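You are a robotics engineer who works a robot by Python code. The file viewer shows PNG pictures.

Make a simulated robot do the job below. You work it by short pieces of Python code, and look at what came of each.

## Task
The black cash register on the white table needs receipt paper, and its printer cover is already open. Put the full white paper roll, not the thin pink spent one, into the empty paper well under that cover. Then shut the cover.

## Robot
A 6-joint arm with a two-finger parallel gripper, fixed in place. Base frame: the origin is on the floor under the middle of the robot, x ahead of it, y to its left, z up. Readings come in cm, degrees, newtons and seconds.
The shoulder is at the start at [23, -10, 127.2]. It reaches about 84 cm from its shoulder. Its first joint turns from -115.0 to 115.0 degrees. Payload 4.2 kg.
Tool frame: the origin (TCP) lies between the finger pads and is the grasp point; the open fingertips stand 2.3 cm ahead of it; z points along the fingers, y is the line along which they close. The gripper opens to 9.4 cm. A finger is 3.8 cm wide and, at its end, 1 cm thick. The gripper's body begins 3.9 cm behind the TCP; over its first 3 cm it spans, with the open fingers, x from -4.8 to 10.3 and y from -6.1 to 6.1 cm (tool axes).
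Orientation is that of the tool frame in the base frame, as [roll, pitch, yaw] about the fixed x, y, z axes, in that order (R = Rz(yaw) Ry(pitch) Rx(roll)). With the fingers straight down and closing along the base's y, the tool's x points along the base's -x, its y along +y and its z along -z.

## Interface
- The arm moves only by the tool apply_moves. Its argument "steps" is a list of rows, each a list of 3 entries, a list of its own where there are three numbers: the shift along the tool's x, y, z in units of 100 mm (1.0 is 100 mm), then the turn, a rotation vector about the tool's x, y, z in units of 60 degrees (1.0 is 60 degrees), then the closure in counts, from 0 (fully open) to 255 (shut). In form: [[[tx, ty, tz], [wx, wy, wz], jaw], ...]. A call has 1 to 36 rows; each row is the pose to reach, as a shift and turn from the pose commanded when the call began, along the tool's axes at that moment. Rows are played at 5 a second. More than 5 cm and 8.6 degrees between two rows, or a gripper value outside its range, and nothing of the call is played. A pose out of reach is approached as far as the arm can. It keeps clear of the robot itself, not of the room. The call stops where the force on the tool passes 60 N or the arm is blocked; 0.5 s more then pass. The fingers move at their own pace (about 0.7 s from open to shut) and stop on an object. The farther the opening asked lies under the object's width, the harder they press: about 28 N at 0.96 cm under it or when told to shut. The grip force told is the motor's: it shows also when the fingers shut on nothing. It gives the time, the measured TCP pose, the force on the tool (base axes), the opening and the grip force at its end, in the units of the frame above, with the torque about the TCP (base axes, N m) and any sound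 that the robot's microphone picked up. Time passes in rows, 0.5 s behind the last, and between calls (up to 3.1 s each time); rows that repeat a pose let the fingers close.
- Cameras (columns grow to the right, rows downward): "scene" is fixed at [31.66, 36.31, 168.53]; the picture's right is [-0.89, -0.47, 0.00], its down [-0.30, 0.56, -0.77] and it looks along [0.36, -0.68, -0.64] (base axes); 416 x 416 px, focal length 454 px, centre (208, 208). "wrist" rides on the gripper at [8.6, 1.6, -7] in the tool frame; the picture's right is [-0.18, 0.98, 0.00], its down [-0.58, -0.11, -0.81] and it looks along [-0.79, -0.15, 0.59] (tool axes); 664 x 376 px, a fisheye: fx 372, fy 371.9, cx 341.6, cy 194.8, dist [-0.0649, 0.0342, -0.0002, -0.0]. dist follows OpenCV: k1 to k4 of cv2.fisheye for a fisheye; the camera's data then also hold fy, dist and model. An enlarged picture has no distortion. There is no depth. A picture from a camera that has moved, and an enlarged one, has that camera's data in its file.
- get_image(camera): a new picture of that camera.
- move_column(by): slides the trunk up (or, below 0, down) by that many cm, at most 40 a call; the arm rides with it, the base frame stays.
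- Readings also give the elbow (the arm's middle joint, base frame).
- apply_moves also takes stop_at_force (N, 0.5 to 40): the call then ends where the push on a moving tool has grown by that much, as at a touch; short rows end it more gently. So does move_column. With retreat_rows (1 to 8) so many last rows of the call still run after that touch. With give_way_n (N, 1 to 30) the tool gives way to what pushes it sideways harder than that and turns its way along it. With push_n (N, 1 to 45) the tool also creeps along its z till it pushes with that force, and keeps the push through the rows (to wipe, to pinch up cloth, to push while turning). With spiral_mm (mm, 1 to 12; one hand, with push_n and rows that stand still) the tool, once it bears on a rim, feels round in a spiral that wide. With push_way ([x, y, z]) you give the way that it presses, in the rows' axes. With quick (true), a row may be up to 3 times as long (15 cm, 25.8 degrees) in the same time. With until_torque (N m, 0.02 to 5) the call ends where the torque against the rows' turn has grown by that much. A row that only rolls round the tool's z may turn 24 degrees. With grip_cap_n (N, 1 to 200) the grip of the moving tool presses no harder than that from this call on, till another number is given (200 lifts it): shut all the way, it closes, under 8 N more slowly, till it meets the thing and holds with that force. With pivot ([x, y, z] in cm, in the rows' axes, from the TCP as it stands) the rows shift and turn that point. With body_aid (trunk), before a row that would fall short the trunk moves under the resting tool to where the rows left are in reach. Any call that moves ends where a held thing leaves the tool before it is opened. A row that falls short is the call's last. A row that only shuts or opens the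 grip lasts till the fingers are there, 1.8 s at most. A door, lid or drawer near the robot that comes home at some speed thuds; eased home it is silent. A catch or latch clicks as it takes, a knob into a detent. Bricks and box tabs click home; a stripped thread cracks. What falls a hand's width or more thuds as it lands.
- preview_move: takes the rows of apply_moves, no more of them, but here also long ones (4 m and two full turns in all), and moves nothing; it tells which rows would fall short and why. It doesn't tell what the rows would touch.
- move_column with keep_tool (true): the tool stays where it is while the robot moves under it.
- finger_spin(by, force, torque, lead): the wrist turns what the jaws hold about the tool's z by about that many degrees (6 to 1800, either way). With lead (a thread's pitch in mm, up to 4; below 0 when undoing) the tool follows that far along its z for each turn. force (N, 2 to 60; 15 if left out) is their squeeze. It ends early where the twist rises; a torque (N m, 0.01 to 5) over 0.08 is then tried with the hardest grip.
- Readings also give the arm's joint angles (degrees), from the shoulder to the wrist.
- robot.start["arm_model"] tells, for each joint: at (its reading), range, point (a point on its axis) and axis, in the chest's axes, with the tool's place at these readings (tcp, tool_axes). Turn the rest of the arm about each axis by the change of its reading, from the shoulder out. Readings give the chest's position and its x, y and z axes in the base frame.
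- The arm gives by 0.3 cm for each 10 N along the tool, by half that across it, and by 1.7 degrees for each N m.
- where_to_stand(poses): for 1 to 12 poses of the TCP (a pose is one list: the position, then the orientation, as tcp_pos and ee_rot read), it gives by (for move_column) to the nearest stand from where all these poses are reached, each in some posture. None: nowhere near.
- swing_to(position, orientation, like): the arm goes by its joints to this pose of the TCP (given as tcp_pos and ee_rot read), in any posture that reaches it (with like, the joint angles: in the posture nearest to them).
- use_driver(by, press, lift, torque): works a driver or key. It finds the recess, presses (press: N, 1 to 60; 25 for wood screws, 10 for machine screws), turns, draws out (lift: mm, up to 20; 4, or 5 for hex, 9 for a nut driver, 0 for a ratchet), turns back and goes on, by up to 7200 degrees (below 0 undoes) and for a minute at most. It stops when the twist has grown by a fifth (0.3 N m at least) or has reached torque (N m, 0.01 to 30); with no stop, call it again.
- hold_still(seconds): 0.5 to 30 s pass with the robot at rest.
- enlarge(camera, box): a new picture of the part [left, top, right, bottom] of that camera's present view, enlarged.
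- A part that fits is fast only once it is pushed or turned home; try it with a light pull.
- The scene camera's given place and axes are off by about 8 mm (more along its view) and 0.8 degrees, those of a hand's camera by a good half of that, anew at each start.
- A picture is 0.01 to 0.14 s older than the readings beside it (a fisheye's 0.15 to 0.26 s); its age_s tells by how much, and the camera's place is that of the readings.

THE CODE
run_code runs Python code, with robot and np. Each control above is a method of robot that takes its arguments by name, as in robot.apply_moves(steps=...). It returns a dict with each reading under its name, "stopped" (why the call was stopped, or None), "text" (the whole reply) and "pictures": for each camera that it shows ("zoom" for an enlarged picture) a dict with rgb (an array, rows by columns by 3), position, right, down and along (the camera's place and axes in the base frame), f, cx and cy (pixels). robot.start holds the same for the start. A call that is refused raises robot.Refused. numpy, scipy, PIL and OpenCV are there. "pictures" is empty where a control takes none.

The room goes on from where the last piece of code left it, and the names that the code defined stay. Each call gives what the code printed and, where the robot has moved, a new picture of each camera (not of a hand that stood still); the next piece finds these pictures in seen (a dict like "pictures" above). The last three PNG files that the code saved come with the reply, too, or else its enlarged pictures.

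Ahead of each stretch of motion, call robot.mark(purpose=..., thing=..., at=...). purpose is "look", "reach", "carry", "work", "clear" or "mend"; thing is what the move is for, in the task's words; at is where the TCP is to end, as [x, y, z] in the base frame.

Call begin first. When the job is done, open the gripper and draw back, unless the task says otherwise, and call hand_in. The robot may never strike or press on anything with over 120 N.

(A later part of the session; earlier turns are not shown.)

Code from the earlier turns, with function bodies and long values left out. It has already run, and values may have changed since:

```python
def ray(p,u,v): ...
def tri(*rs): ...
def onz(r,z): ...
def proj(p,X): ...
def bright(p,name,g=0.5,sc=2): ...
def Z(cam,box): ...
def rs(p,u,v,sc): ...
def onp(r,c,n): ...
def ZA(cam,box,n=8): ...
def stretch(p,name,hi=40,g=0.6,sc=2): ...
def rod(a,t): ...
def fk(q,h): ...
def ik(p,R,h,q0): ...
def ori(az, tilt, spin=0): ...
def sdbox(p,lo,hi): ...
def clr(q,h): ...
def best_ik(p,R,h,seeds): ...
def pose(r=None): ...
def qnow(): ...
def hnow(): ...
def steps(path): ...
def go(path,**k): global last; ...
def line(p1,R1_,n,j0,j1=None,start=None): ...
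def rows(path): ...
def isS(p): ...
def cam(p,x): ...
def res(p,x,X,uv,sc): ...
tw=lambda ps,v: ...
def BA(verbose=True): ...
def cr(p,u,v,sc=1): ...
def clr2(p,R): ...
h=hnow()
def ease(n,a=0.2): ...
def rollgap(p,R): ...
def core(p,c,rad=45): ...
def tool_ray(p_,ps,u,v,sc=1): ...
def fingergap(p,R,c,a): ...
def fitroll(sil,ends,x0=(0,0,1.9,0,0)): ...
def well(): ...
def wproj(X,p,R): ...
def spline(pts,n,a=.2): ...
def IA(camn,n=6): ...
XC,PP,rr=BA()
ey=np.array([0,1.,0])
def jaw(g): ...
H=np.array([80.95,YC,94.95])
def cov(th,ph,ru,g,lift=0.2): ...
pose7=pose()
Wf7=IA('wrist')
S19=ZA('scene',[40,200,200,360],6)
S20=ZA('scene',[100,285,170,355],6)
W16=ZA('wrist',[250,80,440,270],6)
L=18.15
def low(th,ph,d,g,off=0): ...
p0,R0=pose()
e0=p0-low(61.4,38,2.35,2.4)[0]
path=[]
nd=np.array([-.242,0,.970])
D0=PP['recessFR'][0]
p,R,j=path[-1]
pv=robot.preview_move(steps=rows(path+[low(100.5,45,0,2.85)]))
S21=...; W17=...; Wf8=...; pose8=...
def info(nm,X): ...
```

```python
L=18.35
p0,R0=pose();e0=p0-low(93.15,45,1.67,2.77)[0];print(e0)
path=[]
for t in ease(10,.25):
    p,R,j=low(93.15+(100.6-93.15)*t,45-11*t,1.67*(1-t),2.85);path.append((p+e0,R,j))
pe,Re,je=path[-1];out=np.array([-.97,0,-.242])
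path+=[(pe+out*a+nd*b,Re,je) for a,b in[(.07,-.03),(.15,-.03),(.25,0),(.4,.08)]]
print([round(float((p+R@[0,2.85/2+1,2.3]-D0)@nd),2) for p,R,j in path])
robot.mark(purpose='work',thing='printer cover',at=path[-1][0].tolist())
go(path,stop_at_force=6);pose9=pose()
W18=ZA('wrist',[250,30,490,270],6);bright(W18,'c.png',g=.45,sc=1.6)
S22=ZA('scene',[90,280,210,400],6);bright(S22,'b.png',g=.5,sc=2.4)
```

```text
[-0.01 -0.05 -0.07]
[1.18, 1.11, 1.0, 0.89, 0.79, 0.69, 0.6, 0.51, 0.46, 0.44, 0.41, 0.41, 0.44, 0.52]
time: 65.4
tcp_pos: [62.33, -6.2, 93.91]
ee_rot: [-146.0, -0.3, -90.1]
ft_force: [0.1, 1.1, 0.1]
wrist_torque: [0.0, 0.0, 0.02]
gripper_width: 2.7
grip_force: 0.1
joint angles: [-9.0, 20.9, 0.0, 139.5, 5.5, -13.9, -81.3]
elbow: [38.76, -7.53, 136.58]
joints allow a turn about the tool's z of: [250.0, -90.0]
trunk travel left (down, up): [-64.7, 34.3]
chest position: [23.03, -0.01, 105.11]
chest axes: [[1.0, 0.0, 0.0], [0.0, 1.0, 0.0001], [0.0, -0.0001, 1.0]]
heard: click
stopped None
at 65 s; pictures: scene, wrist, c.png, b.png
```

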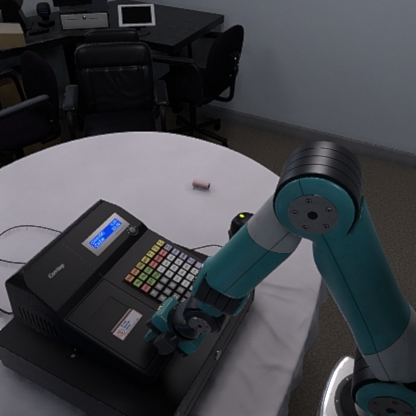

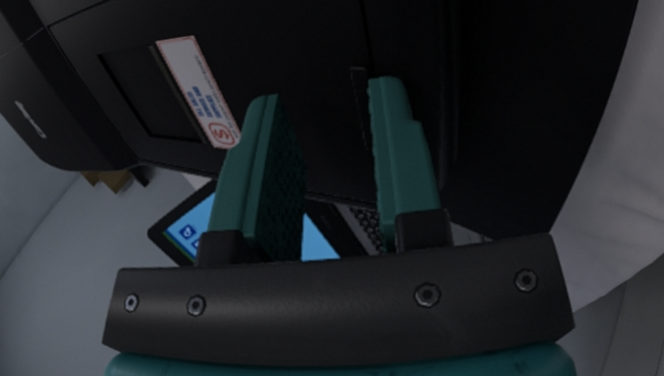

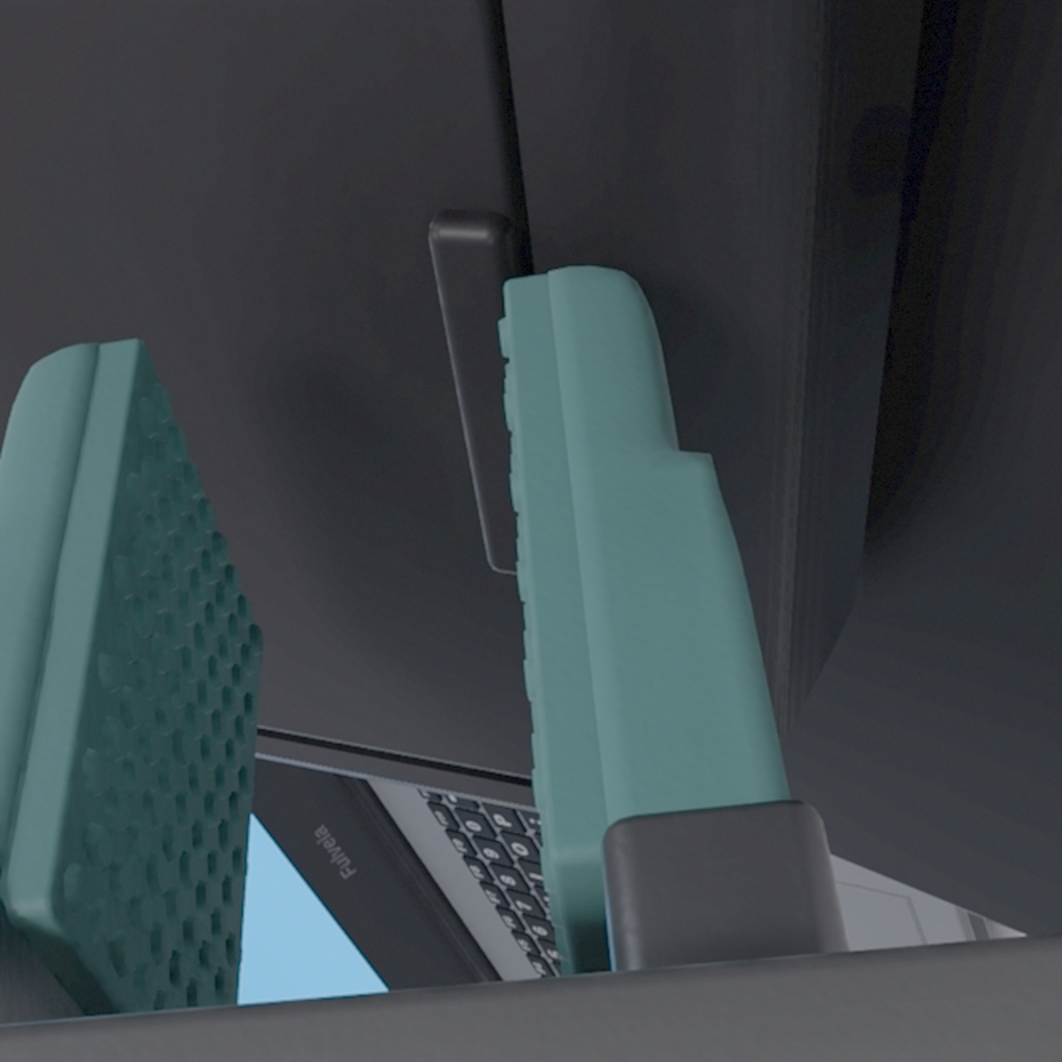

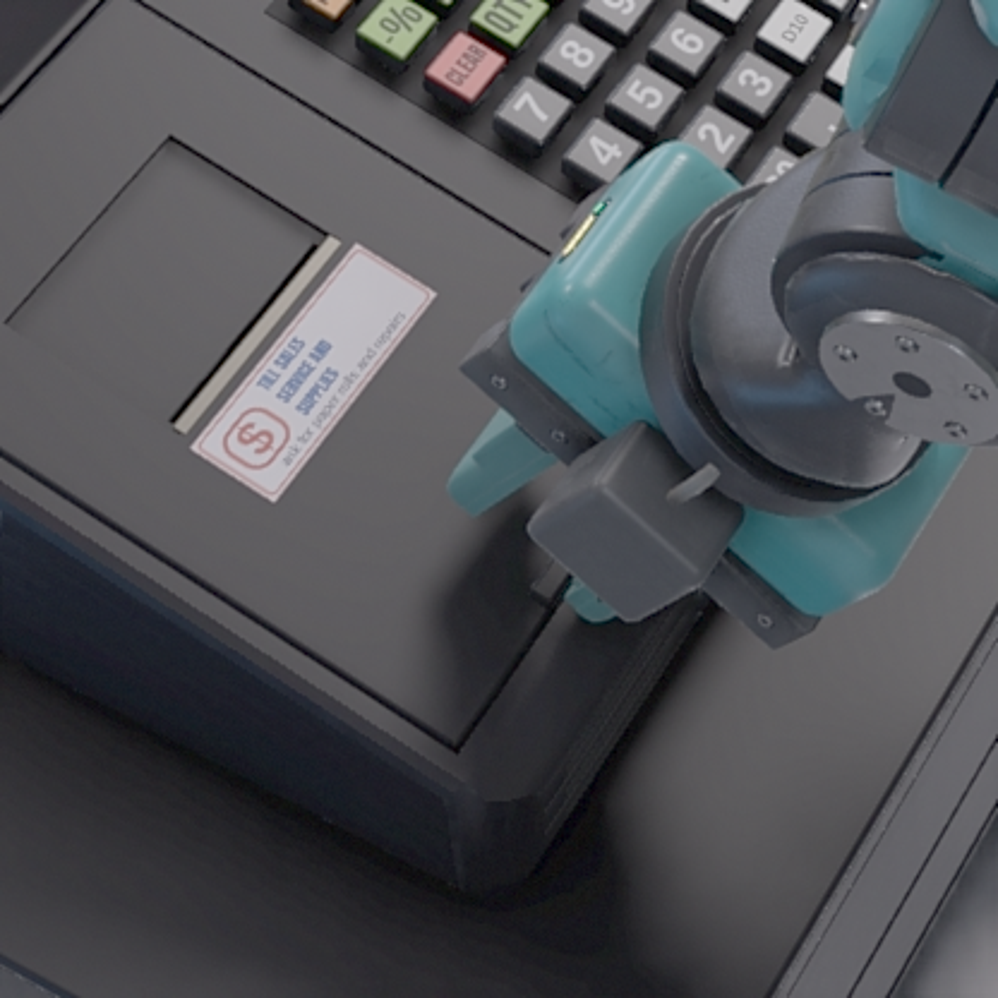

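```python
X=onp(cr(W18,495,237,1.6),np.array([0,-8.1,0]),ey);ht=(X-D0)@nd;print('tab top over deck',ht,X)
Xc=onp(cr(S22,456,744,2.4),np.array([0,-.22,0]),ey);print('corner over deck',(Xc-D0)@nd)
if ht<.5:
    p0,R0=pose();END=np.array([57,-9,112.]);RE=ori(0,20,-90)
    path=line(END,RE,10,0)
    path=[(p,R,jaw(2.85)*(1-np.clip((p[2]-p0[2]-3)/10,0,1))) for p,R,_ in path]
    pv=robot.preview_move(steps=rows(path));print(pv['text'])
    if 'every row' in pv['text']:
        robot.mark(purpose='clear',thing='printer cover',at=END.tolist())
        go(path)
        S23=ZA('scene',[10,190,220,400],6);bright(S23,'b.png',g=.5,sc=2.4)
        S24=ZA('scene',[180,165,300,285],2);bright(S24,'c.png',g=.7,sc=1.5)
```

```text
tab top over deck 0.17447909480160986 [62.93 -8.1  90.66]
corner over deck 0.02295350281101958
every row is in reach
time: 67.9
tcp_pos: [57.17, -9.0, 111.93]
ee_rot: [-160.1, -0.1, -90.1]
ft_force: [-0.5, -0.3, 0.2]
wrist_torque: [0.0, -0.01, -0.02]
gripper_width: 9.4
grip_force: 0.0
joint angles: [-2.7, -7.2, 0.0, 126.2, 1.3, 41.1, -88.4]
elbow: [22.16, -9.81, 140.49]
joints allow a turn about the tool's z of: [260.0, -80.0]
trunk travel left (down, up): [-64.7, 34.3]
chest position: [23.04, -0.0, 105.1]
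chest axes: [[1.0, 0.0, -0.0001], [0.0, 1.0, 0.0], [0.0001, 0.0, 1.0]]
stopped None
at 68 s; pictures: scene, wrist, b.png, c.png
```

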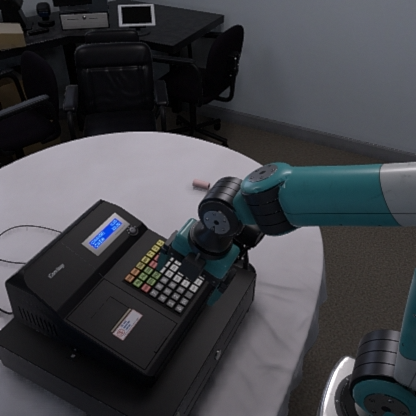

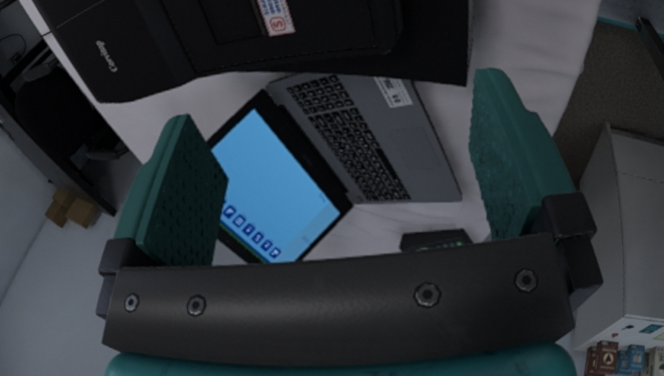

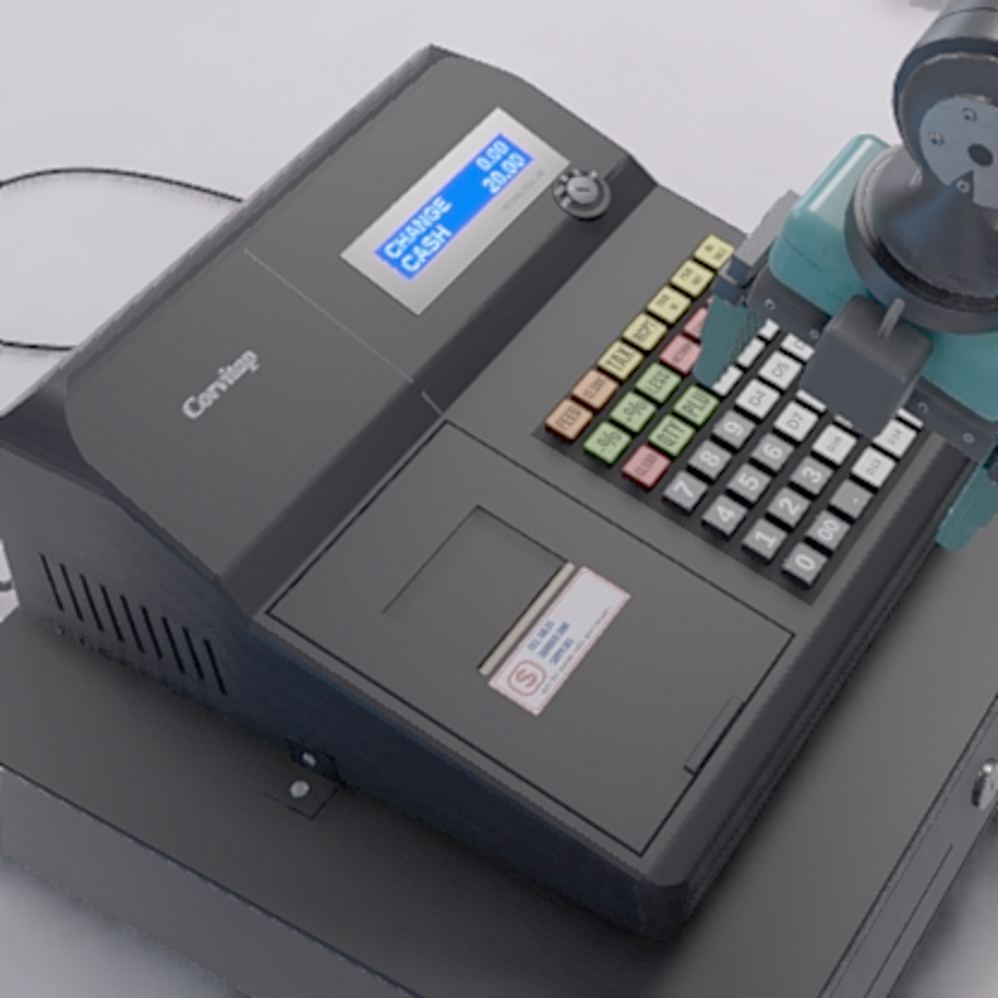

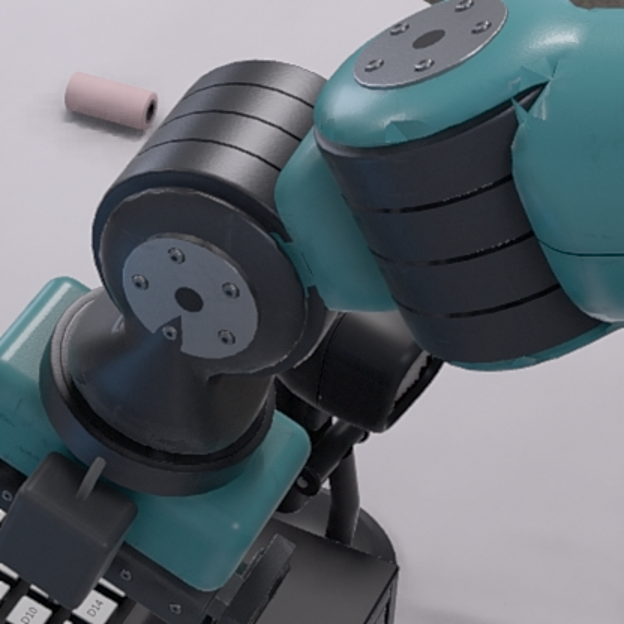

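Request:
hand_in()

```text
Handed in.
```

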